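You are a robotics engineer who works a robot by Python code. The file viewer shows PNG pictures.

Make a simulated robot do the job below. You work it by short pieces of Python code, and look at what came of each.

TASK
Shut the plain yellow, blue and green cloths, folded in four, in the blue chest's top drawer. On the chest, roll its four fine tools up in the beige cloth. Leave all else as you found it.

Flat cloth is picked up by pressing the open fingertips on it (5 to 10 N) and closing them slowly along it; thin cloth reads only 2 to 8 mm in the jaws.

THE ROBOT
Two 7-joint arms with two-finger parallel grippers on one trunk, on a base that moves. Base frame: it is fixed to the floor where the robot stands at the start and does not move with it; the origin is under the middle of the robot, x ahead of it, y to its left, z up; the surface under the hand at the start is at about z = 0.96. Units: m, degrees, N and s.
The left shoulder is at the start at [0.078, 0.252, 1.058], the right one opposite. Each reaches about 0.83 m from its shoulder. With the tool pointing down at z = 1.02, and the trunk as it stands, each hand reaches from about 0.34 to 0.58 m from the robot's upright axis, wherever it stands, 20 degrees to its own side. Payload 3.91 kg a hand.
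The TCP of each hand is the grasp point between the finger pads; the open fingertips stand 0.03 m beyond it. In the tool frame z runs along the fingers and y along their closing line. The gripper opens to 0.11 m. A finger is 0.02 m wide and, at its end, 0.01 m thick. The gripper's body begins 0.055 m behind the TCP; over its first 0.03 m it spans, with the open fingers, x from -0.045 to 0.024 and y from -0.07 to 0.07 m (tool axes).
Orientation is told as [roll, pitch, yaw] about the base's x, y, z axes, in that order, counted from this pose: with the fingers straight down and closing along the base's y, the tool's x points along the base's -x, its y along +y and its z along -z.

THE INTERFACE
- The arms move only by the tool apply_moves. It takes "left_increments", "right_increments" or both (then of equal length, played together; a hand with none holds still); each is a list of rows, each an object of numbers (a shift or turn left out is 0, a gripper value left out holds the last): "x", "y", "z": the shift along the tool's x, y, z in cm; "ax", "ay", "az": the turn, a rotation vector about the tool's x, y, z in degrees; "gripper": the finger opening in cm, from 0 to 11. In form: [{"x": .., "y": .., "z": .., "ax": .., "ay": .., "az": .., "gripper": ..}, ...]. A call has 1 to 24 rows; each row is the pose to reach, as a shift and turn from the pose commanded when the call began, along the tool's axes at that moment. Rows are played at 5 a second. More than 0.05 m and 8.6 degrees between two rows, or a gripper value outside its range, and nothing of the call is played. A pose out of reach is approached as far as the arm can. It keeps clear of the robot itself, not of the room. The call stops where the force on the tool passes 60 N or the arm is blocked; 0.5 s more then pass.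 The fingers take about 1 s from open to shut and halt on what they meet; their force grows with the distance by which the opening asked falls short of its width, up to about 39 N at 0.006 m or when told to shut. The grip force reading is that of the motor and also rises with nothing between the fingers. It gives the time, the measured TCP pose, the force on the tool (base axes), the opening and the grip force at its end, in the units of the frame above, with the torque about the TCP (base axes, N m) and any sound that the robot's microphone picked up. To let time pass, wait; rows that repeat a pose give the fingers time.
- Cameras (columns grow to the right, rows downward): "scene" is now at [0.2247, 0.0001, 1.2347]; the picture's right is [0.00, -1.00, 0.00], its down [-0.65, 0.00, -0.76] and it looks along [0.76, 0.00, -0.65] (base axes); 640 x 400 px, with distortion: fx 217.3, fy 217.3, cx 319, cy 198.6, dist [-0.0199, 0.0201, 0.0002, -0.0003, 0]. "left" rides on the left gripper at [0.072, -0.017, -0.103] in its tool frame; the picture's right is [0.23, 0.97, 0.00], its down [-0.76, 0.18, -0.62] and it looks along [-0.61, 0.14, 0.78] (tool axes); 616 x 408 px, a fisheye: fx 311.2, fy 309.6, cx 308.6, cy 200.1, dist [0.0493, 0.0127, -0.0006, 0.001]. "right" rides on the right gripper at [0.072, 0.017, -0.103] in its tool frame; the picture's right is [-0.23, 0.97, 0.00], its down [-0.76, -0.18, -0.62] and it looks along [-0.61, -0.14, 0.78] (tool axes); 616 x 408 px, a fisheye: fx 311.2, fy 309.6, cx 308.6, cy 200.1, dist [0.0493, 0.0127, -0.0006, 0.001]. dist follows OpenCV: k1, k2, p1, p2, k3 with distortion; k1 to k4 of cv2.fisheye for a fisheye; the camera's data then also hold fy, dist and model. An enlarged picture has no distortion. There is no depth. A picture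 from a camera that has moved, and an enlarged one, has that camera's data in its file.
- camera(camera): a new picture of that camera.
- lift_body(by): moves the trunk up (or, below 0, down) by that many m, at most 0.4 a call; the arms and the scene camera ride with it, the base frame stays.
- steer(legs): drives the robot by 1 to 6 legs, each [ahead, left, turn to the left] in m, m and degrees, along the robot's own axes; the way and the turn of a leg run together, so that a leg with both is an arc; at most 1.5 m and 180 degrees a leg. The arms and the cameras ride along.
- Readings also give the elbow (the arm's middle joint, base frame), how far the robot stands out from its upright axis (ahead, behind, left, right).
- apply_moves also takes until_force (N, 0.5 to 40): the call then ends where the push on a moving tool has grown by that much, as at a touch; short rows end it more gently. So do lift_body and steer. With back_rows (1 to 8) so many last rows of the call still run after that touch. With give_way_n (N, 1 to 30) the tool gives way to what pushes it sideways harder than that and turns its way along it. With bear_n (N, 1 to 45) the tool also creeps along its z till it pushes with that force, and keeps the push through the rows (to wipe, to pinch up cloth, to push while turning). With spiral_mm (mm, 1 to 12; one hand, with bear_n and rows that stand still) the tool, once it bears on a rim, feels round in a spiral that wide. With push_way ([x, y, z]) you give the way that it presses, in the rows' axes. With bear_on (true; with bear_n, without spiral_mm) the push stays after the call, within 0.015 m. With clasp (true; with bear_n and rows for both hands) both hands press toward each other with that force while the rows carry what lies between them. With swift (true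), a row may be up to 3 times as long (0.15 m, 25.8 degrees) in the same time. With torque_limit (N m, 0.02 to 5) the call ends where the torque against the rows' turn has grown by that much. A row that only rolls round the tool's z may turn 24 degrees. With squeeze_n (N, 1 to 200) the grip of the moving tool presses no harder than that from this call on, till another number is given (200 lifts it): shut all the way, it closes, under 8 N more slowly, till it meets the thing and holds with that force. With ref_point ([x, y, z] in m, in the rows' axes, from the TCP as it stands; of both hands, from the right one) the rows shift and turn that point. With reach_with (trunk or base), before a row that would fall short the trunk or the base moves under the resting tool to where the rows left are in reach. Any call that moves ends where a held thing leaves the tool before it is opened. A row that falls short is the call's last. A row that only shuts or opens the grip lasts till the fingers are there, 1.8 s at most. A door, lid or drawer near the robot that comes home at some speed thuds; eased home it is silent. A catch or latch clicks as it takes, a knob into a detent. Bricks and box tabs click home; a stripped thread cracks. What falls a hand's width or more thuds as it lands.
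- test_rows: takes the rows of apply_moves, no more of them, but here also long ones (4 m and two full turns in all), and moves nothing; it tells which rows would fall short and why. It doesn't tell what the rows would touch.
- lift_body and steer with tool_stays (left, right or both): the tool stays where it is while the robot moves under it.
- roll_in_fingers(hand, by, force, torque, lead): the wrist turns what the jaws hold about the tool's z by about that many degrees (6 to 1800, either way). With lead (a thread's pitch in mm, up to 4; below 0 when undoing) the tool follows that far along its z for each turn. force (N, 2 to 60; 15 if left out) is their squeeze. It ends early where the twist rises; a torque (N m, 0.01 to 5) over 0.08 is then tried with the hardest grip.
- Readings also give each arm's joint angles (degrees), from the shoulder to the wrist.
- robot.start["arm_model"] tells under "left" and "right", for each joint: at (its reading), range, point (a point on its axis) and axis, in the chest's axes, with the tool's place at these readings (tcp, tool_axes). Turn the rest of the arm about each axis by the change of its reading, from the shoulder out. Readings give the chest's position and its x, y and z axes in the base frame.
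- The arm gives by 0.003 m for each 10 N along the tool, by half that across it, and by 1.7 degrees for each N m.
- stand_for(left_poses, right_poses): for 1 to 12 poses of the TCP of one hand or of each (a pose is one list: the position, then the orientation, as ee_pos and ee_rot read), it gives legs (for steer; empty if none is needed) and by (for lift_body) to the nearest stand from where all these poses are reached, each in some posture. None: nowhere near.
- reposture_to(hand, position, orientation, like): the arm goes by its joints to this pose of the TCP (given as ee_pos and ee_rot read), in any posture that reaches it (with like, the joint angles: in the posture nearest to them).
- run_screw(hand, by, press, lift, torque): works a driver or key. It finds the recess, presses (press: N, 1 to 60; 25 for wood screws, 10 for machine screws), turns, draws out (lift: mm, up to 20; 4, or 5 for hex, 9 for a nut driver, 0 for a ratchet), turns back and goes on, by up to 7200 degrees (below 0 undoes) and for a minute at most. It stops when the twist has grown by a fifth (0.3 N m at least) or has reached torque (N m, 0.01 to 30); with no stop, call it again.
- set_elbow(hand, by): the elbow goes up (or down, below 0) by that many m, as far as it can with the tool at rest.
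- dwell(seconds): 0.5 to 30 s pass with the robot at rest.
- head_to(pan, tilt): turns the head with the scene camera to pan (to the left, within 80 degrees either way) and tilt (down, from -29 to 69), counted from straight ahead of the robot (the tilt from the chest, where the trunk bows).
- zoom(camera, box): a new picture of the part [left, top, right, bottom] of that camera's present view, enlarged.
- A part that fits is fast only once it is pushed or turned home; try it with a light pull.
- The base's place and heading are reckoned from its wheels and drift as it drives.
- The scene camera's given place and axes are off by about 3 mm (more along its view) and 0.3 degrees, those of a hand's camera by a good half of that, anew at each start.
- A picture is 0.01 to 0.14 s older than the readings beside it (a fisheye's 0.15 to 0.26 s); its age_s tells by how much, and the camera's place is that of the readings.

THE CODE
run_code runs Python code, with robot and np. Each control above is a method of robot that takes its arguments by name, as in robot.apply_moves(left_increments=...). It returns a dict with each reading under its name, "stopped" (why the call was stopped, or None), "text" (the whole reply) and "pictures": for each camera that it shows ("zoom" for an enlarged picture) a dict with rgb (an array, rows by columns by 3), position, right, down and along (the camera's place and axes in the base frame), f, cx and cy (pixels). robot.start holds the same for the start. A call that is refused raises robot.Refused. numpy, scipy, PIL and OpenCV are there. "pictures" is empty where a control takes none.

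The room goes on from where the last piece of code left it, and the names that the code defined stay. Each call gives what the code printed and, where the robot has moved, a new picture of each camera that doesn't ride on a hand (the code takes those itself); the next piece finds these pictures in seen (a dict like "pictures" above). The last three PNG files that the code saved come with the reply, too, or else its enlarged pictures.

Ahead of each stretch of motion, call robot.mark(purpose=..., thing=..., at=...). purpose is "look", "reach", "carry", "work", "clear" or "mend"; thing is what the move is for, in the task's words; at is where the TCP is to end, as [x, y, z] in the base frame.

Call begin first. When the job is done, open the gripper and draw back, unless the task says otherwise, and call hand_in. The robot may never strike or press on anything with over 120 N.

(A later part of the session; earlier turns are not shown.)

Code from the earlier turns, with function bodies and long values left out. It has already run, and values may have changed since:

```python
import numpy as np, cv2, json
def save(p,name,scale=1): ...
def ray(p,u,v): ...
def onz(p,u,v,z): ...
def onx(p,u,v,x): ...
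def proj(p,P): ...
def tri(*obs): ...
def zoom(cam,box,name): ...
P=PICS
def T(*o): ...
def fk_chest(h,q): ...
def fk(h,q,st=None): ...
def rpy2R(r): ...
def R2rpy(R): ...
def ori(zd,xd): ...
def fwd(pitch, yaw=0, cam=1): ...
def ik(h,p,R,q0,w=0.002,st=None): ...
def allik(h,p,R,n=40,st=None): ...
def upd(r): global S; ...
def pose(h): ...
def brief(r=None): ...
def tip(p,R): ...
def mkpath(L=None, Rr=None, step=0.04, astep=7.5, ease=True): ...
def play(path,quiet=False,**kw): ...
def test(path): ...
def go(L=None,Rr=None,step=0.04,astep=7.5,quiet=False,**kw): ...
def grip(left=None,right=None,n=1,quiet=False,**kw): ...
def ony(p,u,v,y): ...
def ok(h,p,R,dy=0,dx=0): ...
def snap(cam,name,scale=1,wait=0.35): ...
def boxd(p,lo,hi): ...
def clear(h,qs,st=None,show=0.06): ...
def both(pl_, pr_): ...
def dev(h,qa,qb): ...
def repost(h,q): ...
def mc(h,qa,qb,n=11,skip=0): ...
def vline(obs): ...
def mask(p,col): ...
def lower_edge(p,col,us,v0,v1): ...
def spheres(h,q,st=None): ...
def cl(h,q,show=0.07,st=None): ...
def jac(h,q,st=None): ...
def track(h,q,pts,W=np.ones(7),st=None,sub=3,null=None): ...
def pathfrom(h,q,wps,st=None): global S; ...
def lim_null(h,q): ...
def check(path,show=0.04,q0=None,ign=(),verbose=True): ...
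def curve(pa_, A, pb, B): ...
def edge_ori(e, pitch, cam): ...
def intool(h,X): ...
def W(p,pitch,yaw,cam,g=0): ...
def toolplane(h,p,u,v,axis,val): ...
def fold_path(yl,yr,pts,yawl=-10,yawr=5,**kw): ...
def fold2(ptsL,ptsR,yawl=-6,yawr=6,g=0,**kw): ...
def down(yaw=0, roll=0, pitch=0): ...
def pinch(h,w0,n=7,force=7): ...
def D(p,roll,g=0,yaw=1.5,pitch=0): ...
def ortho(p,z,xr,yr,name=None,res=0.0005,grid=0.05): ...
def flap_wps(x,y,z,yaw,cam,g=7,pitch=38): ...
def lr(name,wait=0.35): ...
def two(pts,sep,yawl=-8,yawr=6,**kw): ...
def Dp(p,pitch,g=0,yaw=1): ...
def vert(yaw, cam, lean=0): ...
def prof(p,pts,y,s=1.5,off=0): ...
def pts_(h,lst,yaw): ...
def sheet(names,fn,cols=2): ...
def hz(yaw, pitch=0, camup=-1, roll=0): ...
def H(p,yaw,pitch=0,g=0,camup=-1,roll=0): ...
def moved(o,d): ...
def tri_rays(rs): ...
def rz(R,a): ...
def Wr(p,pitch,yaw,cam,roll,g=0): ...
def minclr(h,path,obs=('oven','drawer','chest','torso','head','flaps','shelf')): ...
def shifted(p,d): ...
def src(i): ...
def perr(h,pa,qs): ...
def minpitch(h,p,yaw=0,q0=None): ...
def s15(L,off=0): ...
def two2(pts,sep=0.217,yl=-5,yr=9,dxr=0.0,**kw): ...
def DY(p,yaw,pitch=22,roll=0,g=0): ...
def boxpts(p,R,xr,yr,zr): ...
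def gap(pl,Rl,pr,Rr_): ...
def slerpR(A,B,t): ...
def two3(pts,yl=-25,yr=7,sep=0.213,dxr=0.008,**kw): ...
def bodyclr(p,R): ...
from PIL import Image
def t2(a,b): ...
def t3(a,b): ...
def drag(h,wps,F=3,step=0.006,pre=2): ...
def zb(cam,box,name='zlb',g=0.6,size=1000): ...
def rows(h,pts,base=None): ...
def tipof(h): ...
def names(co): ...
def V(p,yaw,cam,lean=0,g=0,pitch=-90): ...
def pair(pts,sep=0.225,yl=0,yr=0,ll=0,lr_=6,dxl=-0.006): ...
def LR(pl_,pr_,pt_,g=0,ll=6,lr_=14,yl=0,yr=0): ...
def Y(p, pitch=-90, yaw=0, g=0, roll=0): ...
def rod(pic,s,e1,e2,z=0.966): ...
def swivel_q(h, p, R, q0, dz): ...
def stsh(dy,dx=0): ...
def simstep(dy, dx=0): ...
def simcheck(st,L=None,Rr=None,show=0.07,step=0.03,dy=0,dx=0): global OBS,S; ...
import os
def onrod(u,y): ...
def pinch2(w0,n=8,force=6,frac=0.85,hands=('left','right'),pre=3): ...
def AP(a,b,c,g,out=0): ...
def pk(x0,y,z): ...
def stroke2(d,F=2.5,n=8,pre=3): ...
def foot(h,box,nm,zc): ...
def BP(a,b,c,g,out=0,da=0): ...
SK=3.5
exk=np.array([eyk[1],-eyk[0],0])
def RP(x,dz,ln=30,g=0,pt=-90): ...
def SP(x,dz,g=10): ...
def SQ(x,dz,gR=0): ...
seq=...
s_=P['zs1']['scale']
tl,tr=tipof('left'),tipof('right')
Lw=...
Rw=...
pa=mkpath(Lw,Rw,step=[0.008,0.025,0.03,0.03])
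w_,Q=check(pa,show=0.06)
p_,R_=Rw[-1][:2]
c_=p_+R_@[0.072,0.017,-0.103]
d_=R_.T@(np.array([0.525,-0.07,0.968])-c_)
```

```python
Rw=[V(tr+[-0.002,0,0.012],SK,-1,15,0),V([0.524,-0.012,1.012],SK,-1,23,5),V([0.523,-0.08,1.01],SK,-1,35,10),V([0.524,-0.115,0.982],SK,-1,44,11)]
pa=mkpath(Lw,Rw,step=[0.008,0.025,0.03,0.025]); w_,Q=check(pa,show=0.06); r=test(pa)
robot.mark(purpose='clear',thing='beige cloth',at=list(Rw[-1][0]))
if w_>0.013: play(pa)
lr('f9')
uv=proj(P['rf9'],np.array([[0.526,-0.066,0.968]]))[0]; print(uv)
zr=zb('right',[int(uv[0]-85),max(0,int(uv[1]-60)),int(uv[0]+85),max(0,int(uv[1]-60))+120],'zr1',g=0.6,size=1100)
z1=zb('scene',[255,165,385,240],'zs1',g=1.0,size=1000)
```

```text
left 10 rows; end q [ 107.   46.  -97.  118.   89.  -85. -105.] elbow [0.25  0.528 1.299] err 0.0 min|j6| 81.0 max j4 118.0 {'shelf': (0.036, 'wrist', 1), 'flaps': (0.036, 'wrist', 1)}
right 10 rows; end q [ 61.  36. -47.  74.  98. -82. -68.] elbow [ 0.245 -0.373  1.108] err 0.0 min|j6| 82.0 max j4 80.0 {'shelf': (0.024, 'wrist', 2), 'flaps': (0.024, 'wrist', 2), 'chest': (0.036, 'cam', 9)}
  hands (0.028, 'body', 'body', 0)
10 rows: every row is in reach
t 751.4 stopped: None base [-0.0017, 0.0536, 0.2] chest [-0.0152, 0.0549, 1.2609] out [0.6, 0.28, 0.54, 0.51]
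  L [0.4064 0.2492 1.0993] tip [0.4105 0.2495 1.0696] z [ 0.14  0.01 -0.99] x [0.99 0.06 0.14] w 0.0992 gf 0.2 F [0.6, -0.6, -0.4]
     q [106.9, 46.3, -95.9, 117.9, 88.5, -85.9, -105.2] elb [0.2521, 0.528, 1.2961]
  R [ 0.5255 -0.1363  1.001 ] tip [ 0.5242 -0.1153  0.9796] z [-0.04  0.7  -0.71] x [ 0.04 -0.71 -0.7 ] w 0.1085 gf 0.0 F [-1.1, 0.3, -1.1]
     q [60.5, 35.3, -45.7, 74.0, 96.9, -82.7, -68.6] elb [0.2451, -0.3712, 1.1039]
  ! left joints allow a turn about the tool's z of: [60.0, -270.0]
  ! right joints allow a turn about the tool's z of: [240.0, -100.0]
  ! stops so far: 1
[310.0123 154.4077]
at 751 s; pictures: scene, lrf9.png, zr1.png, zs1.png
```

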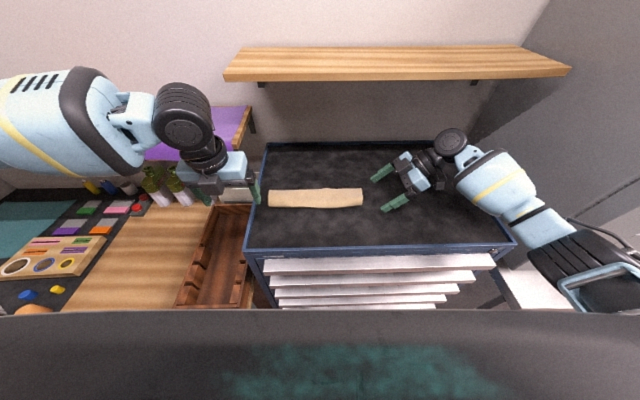

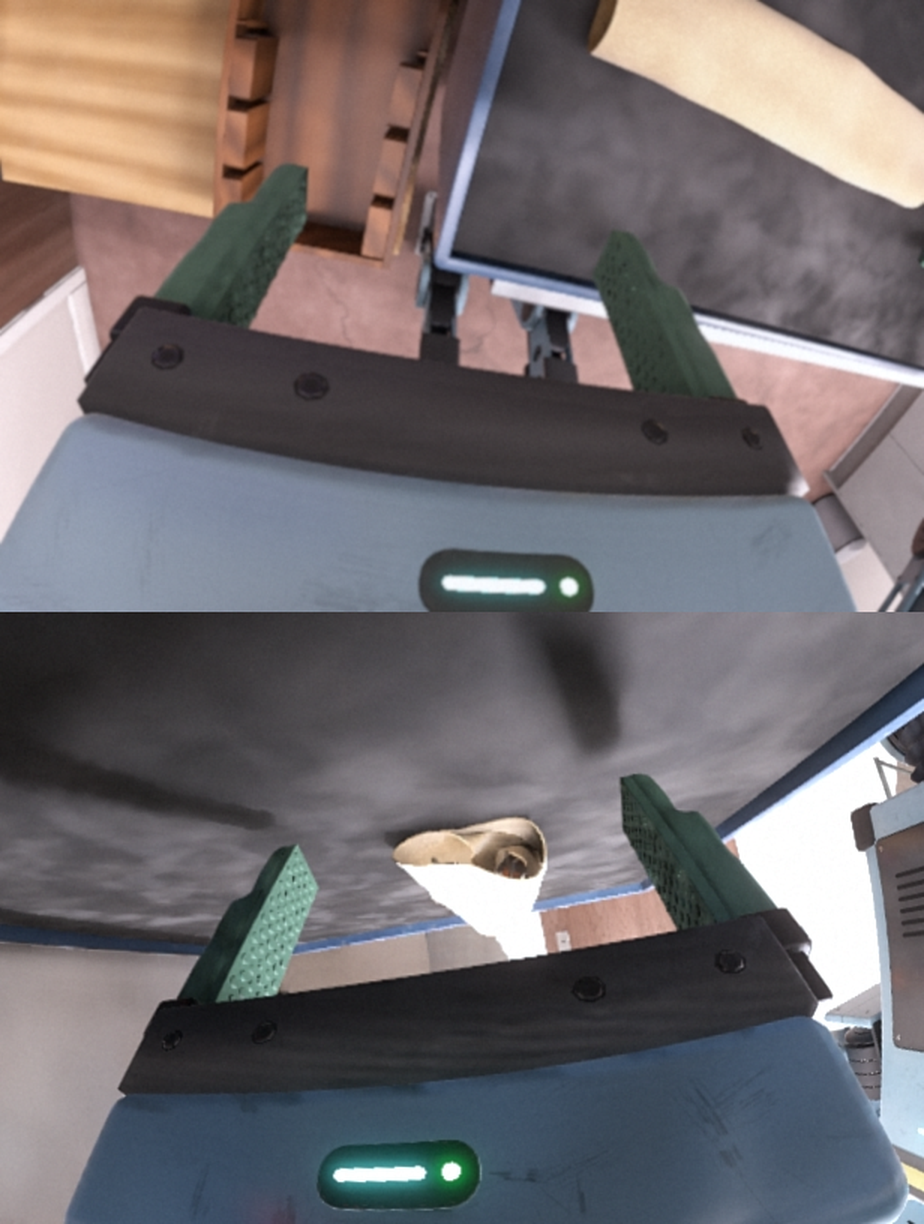

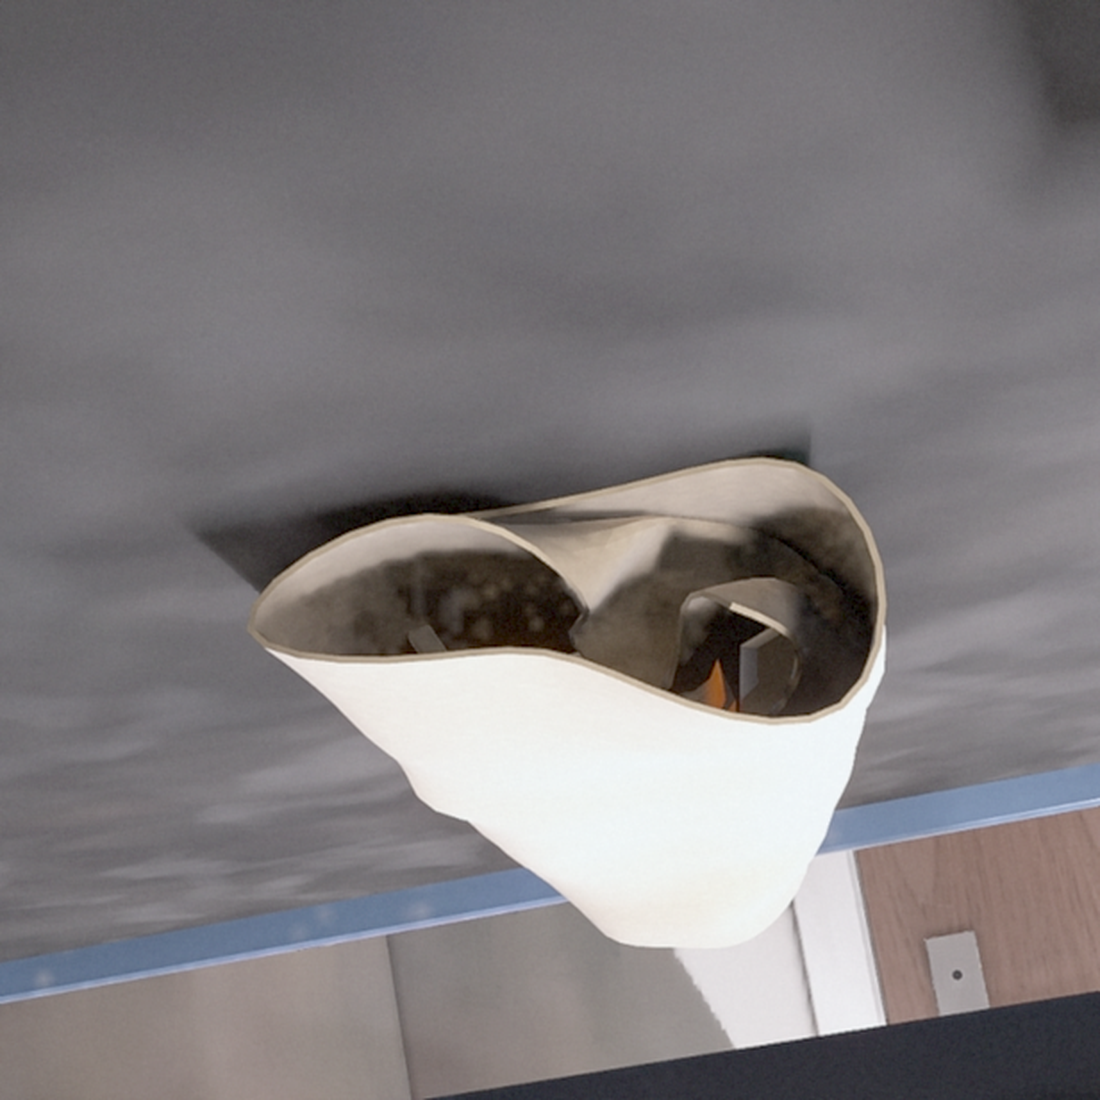

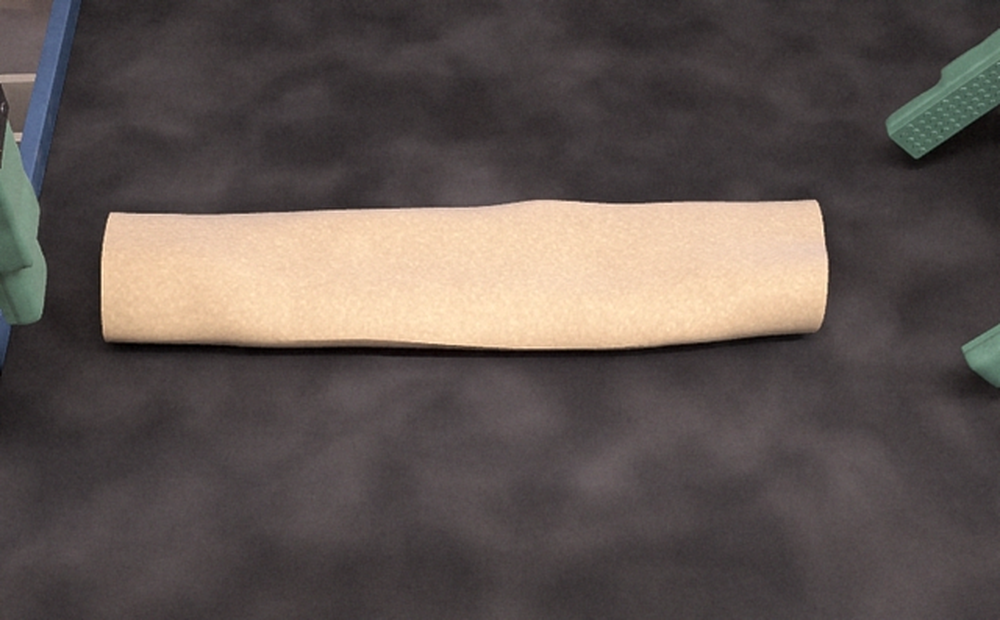

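```python
z_=zoom('right',[258,120,372,200],'ztmp'); os.remove('ztmp.png')
im=(np.clip(z_['rgb']/255.,0,1)**0.45*255).astype(np.uint8)
Image.fromarray(im[::-1,::-1]).resize((1200,1200),Image.LANCZOS).crop((0,200,1200,1000)).save('zr1.png')
z_=zoom('right',[305,140,372,190],'ztmp'); os.remove('ztmp.png')
im=(np.clip(z_['rgb']/255.*1.5,0,1)**0.5*255).astype(np.uint8)
Image.fromarray(im[::-1,::-1]).resize((900,900),Image.LANCZOS).save('zr2.png')
zl=zb('left',[370,0,470,70],'zl1',g=0.6,size=700)
```

```text
at 751 s; pictures: zr1.png, zr2.png, zl1.png
```

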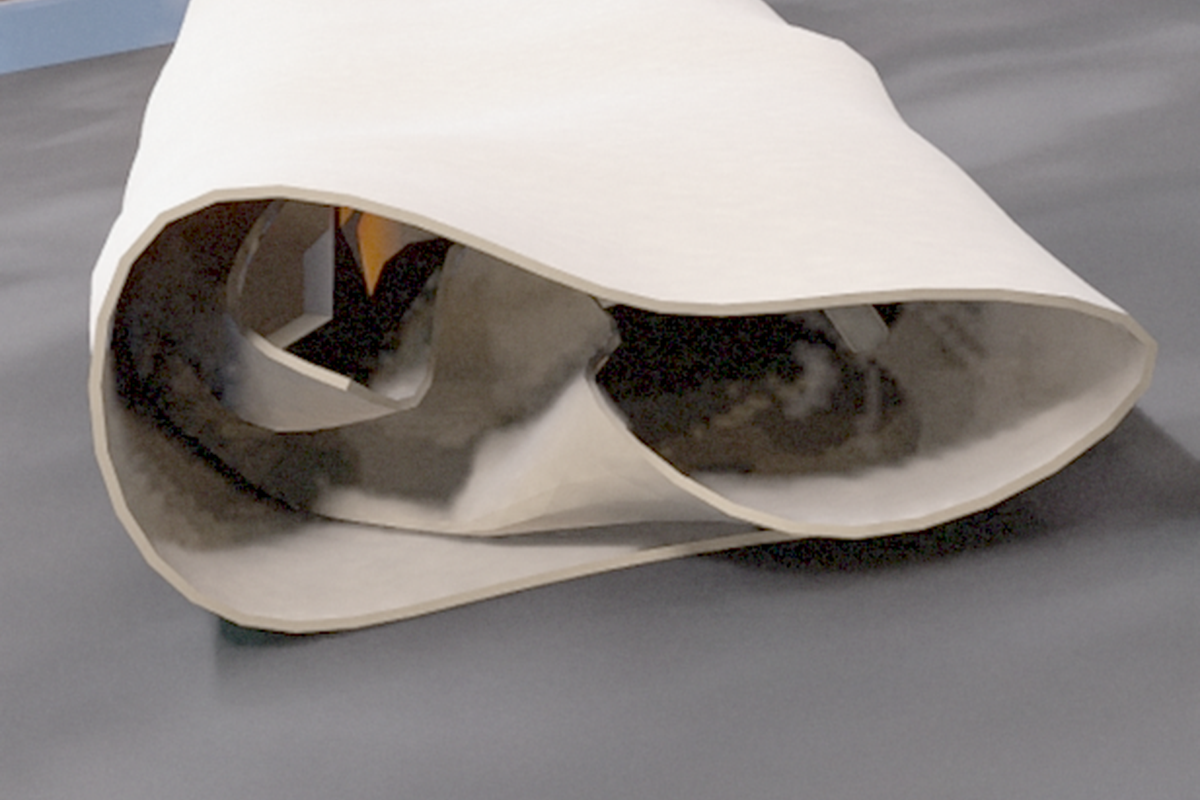

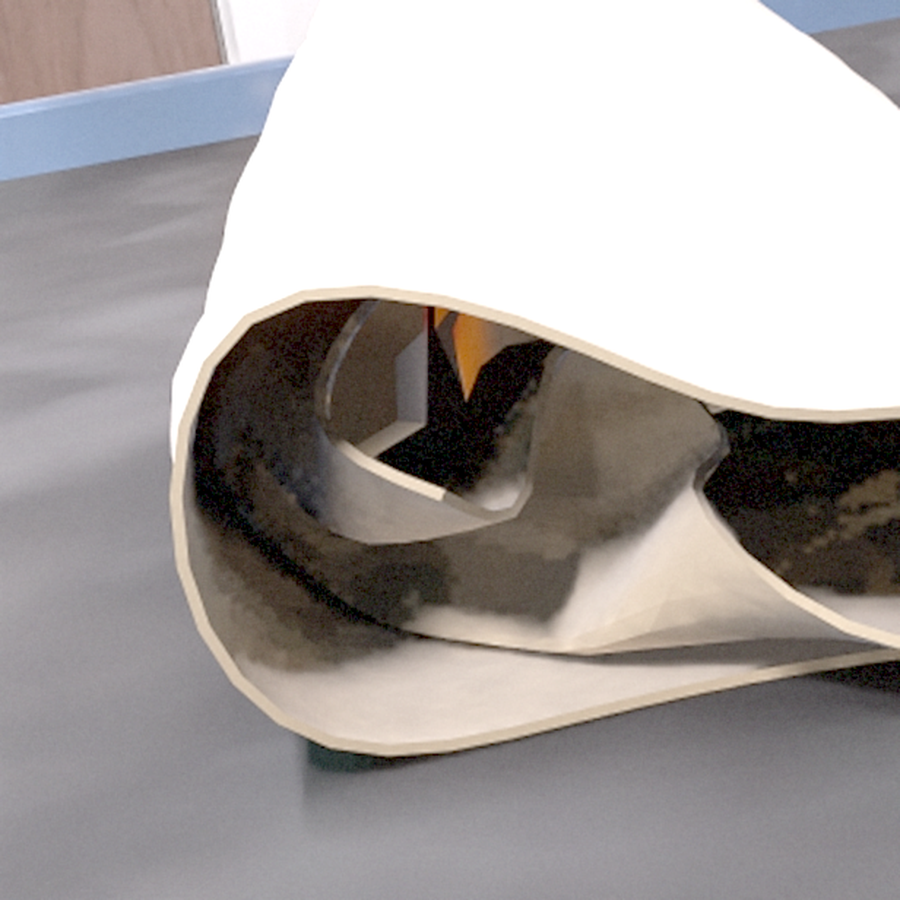

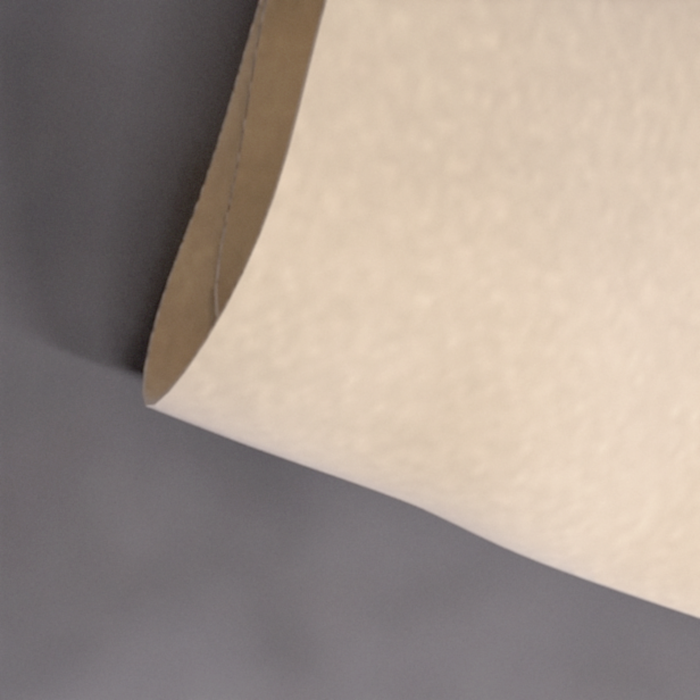

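```python
Rw=[V([0.50,-0.14,1.015],SK,-1,34,11),V([0.41,-0.17,1.07],SK,-1,15,11)]
pa=mkpath(Rr=Rw,step=0.035); w_,Q=check(pa,show=0.06); r=test(pa)
robot.mark(purpose='clear',thing='beige cloth',at=list(Rw[-1][0]))
if w_>0.013: play(pa)
snap('scene','s_end',2)
z1=zb('scene',[255,165,385,240],'zs1',g=1.0,size=1000)
Image.fromarray(robot.start['pictures']['scene']['rgb']).resize((1280,800),Image.LANCZOS).save('start.png')
```

```text
right 6 rows; end q [  70.   50.  -51.  112.   90. -101.  -37.] elbow [ 0.219 -0.438  1.17 ] err 0.0 min|j6| 84.0 max j4 112.0 {'shelf': (0.054, 'wrist', 1), 'flaps': (0.054, 'wrist', 1), 'chest': (0.055, 'cam', 0)}
6 rows: every row is in reach
t 753.1 stopped: None base [-0.0017, 0.0536, 0.2] chest [-0.015, 0.055, 1.2608] out [0.49, 0.28, 0.54, 0.57]
  L [0.4066 0.2493 1.0988] tip [0.4107 0.2496 1.0691] z [ 0.14  0.01 -0.99] x [0.99 0.06 0.14] w 0.0992 gf 0.1 F [0.3, -0.7, -0.2]
     q [106.9, 46.3, -95.9, 117.8, 88.5, -85.9, -105.2] elb [0.253, 0.5271, 1.2961]
  R [ 0.4102 -0.177   1.0995] tip [ 0.4097 -0.1693  1.0705] z [-0.02  0.26 -0.97] x [ 0.05 -0.96 -0.26] w 0.1085 gf 0.0 F [0.1, 0.9, -0.3]
     q [71.1, 50.6, -51.3, 111.6, 90.0, -100.4, -36.9] elb [0.2191, -0.4389, 1.1729]
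  ! right joints allow a turn about the tool's z of: [210.0, -130.0]
  ! stops so far: 1
at 753 s; pictures: scene, s_end.png, zs1.png, start.png
```

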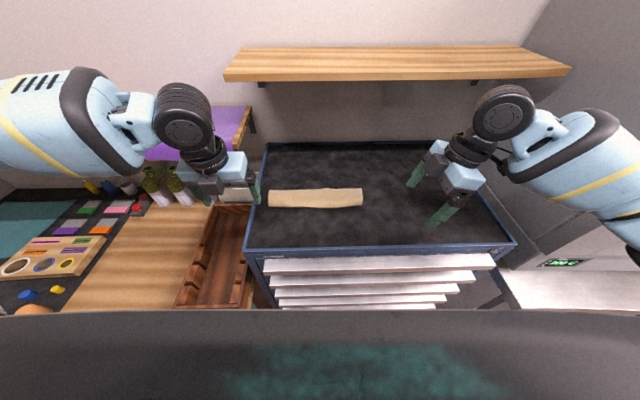

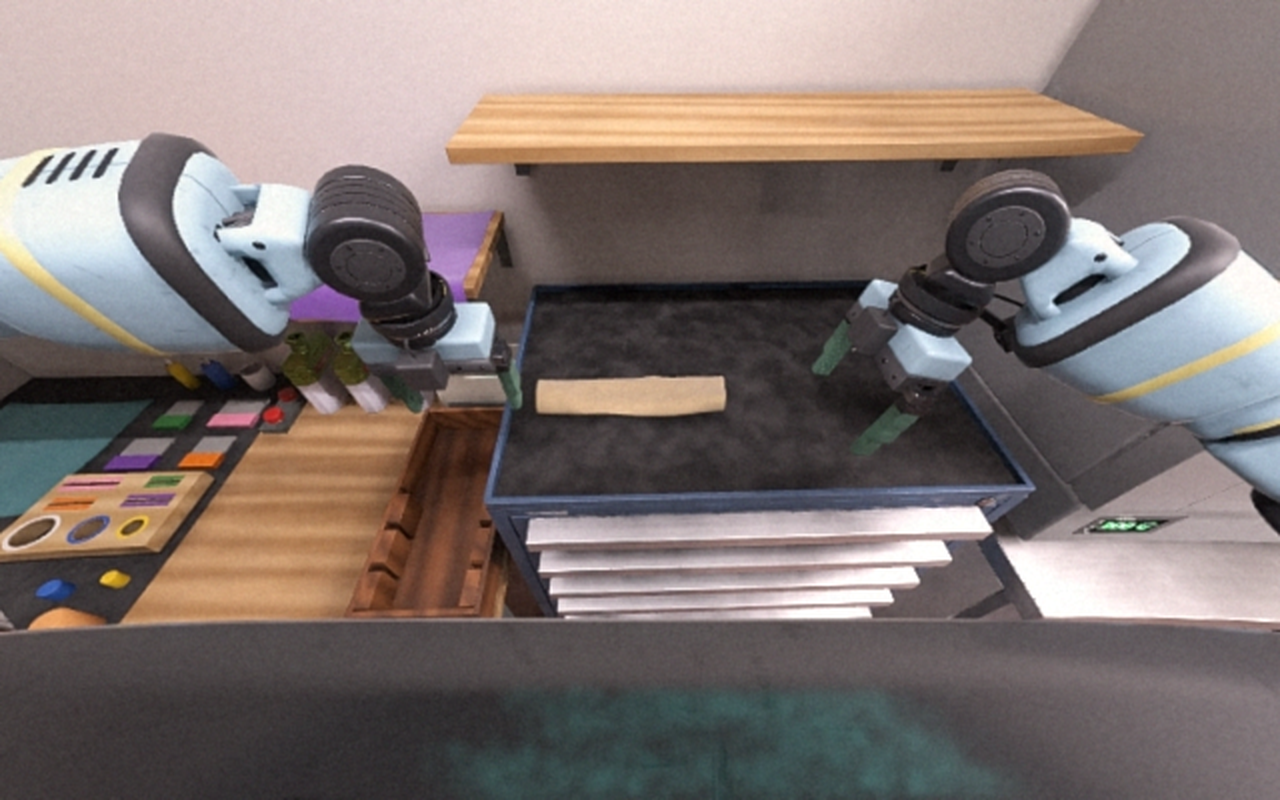

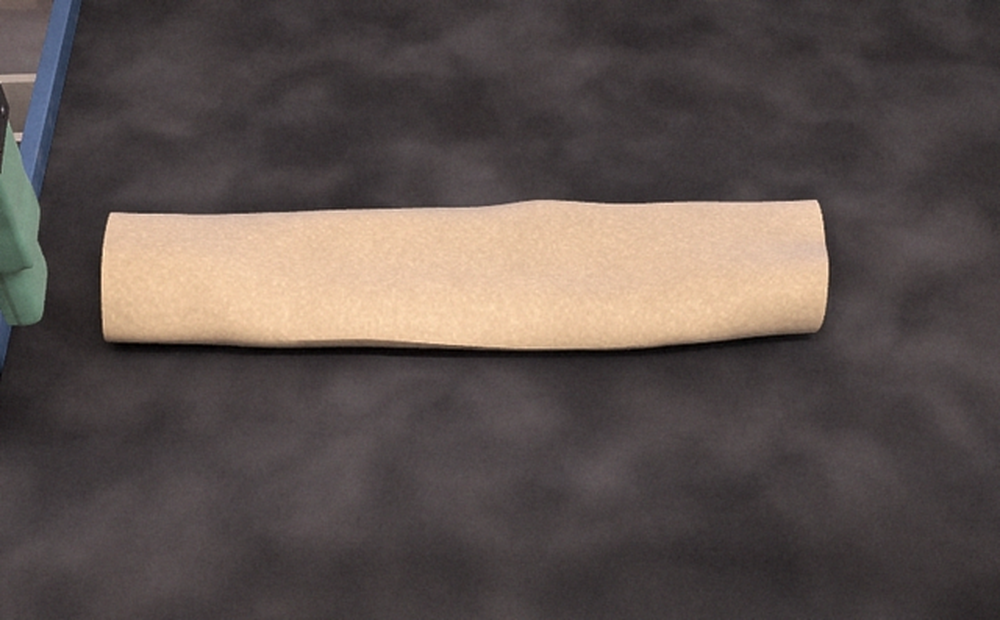

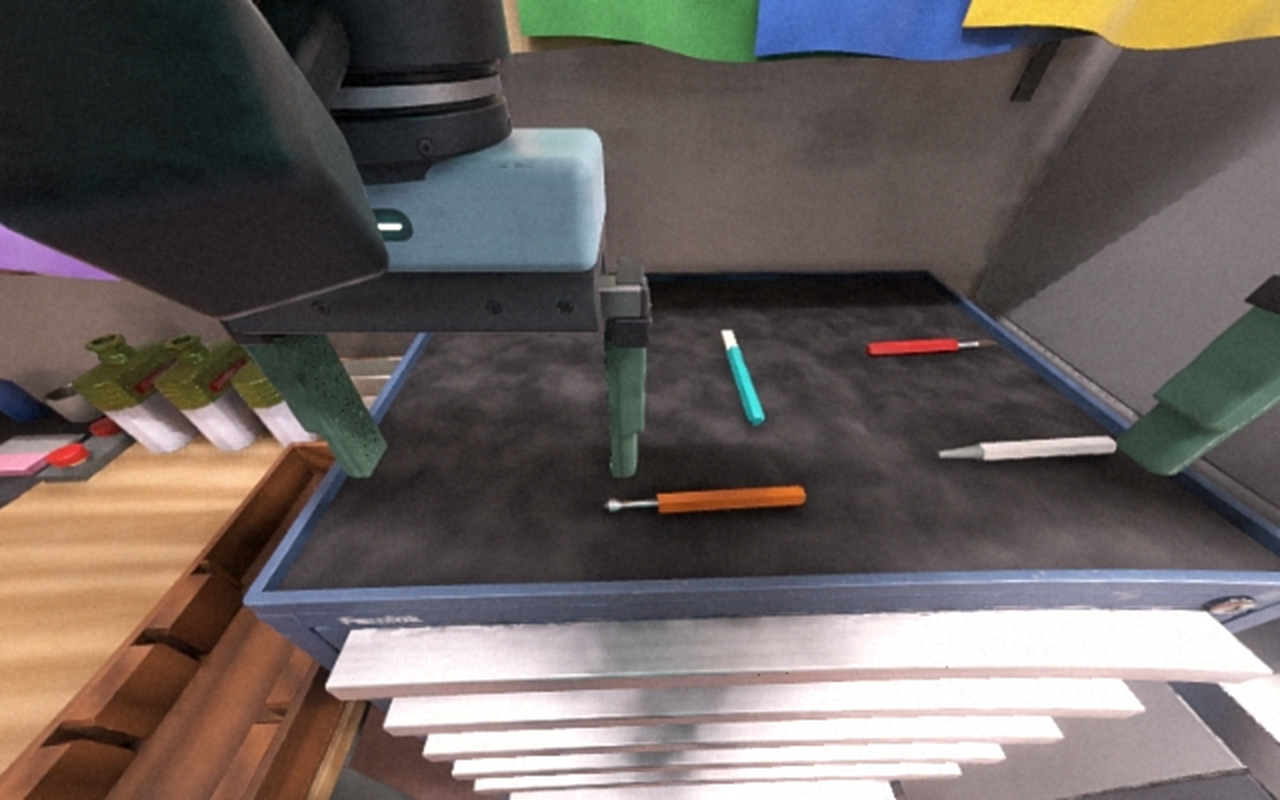

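Request:
hand_in()

```text
Handed in.
```

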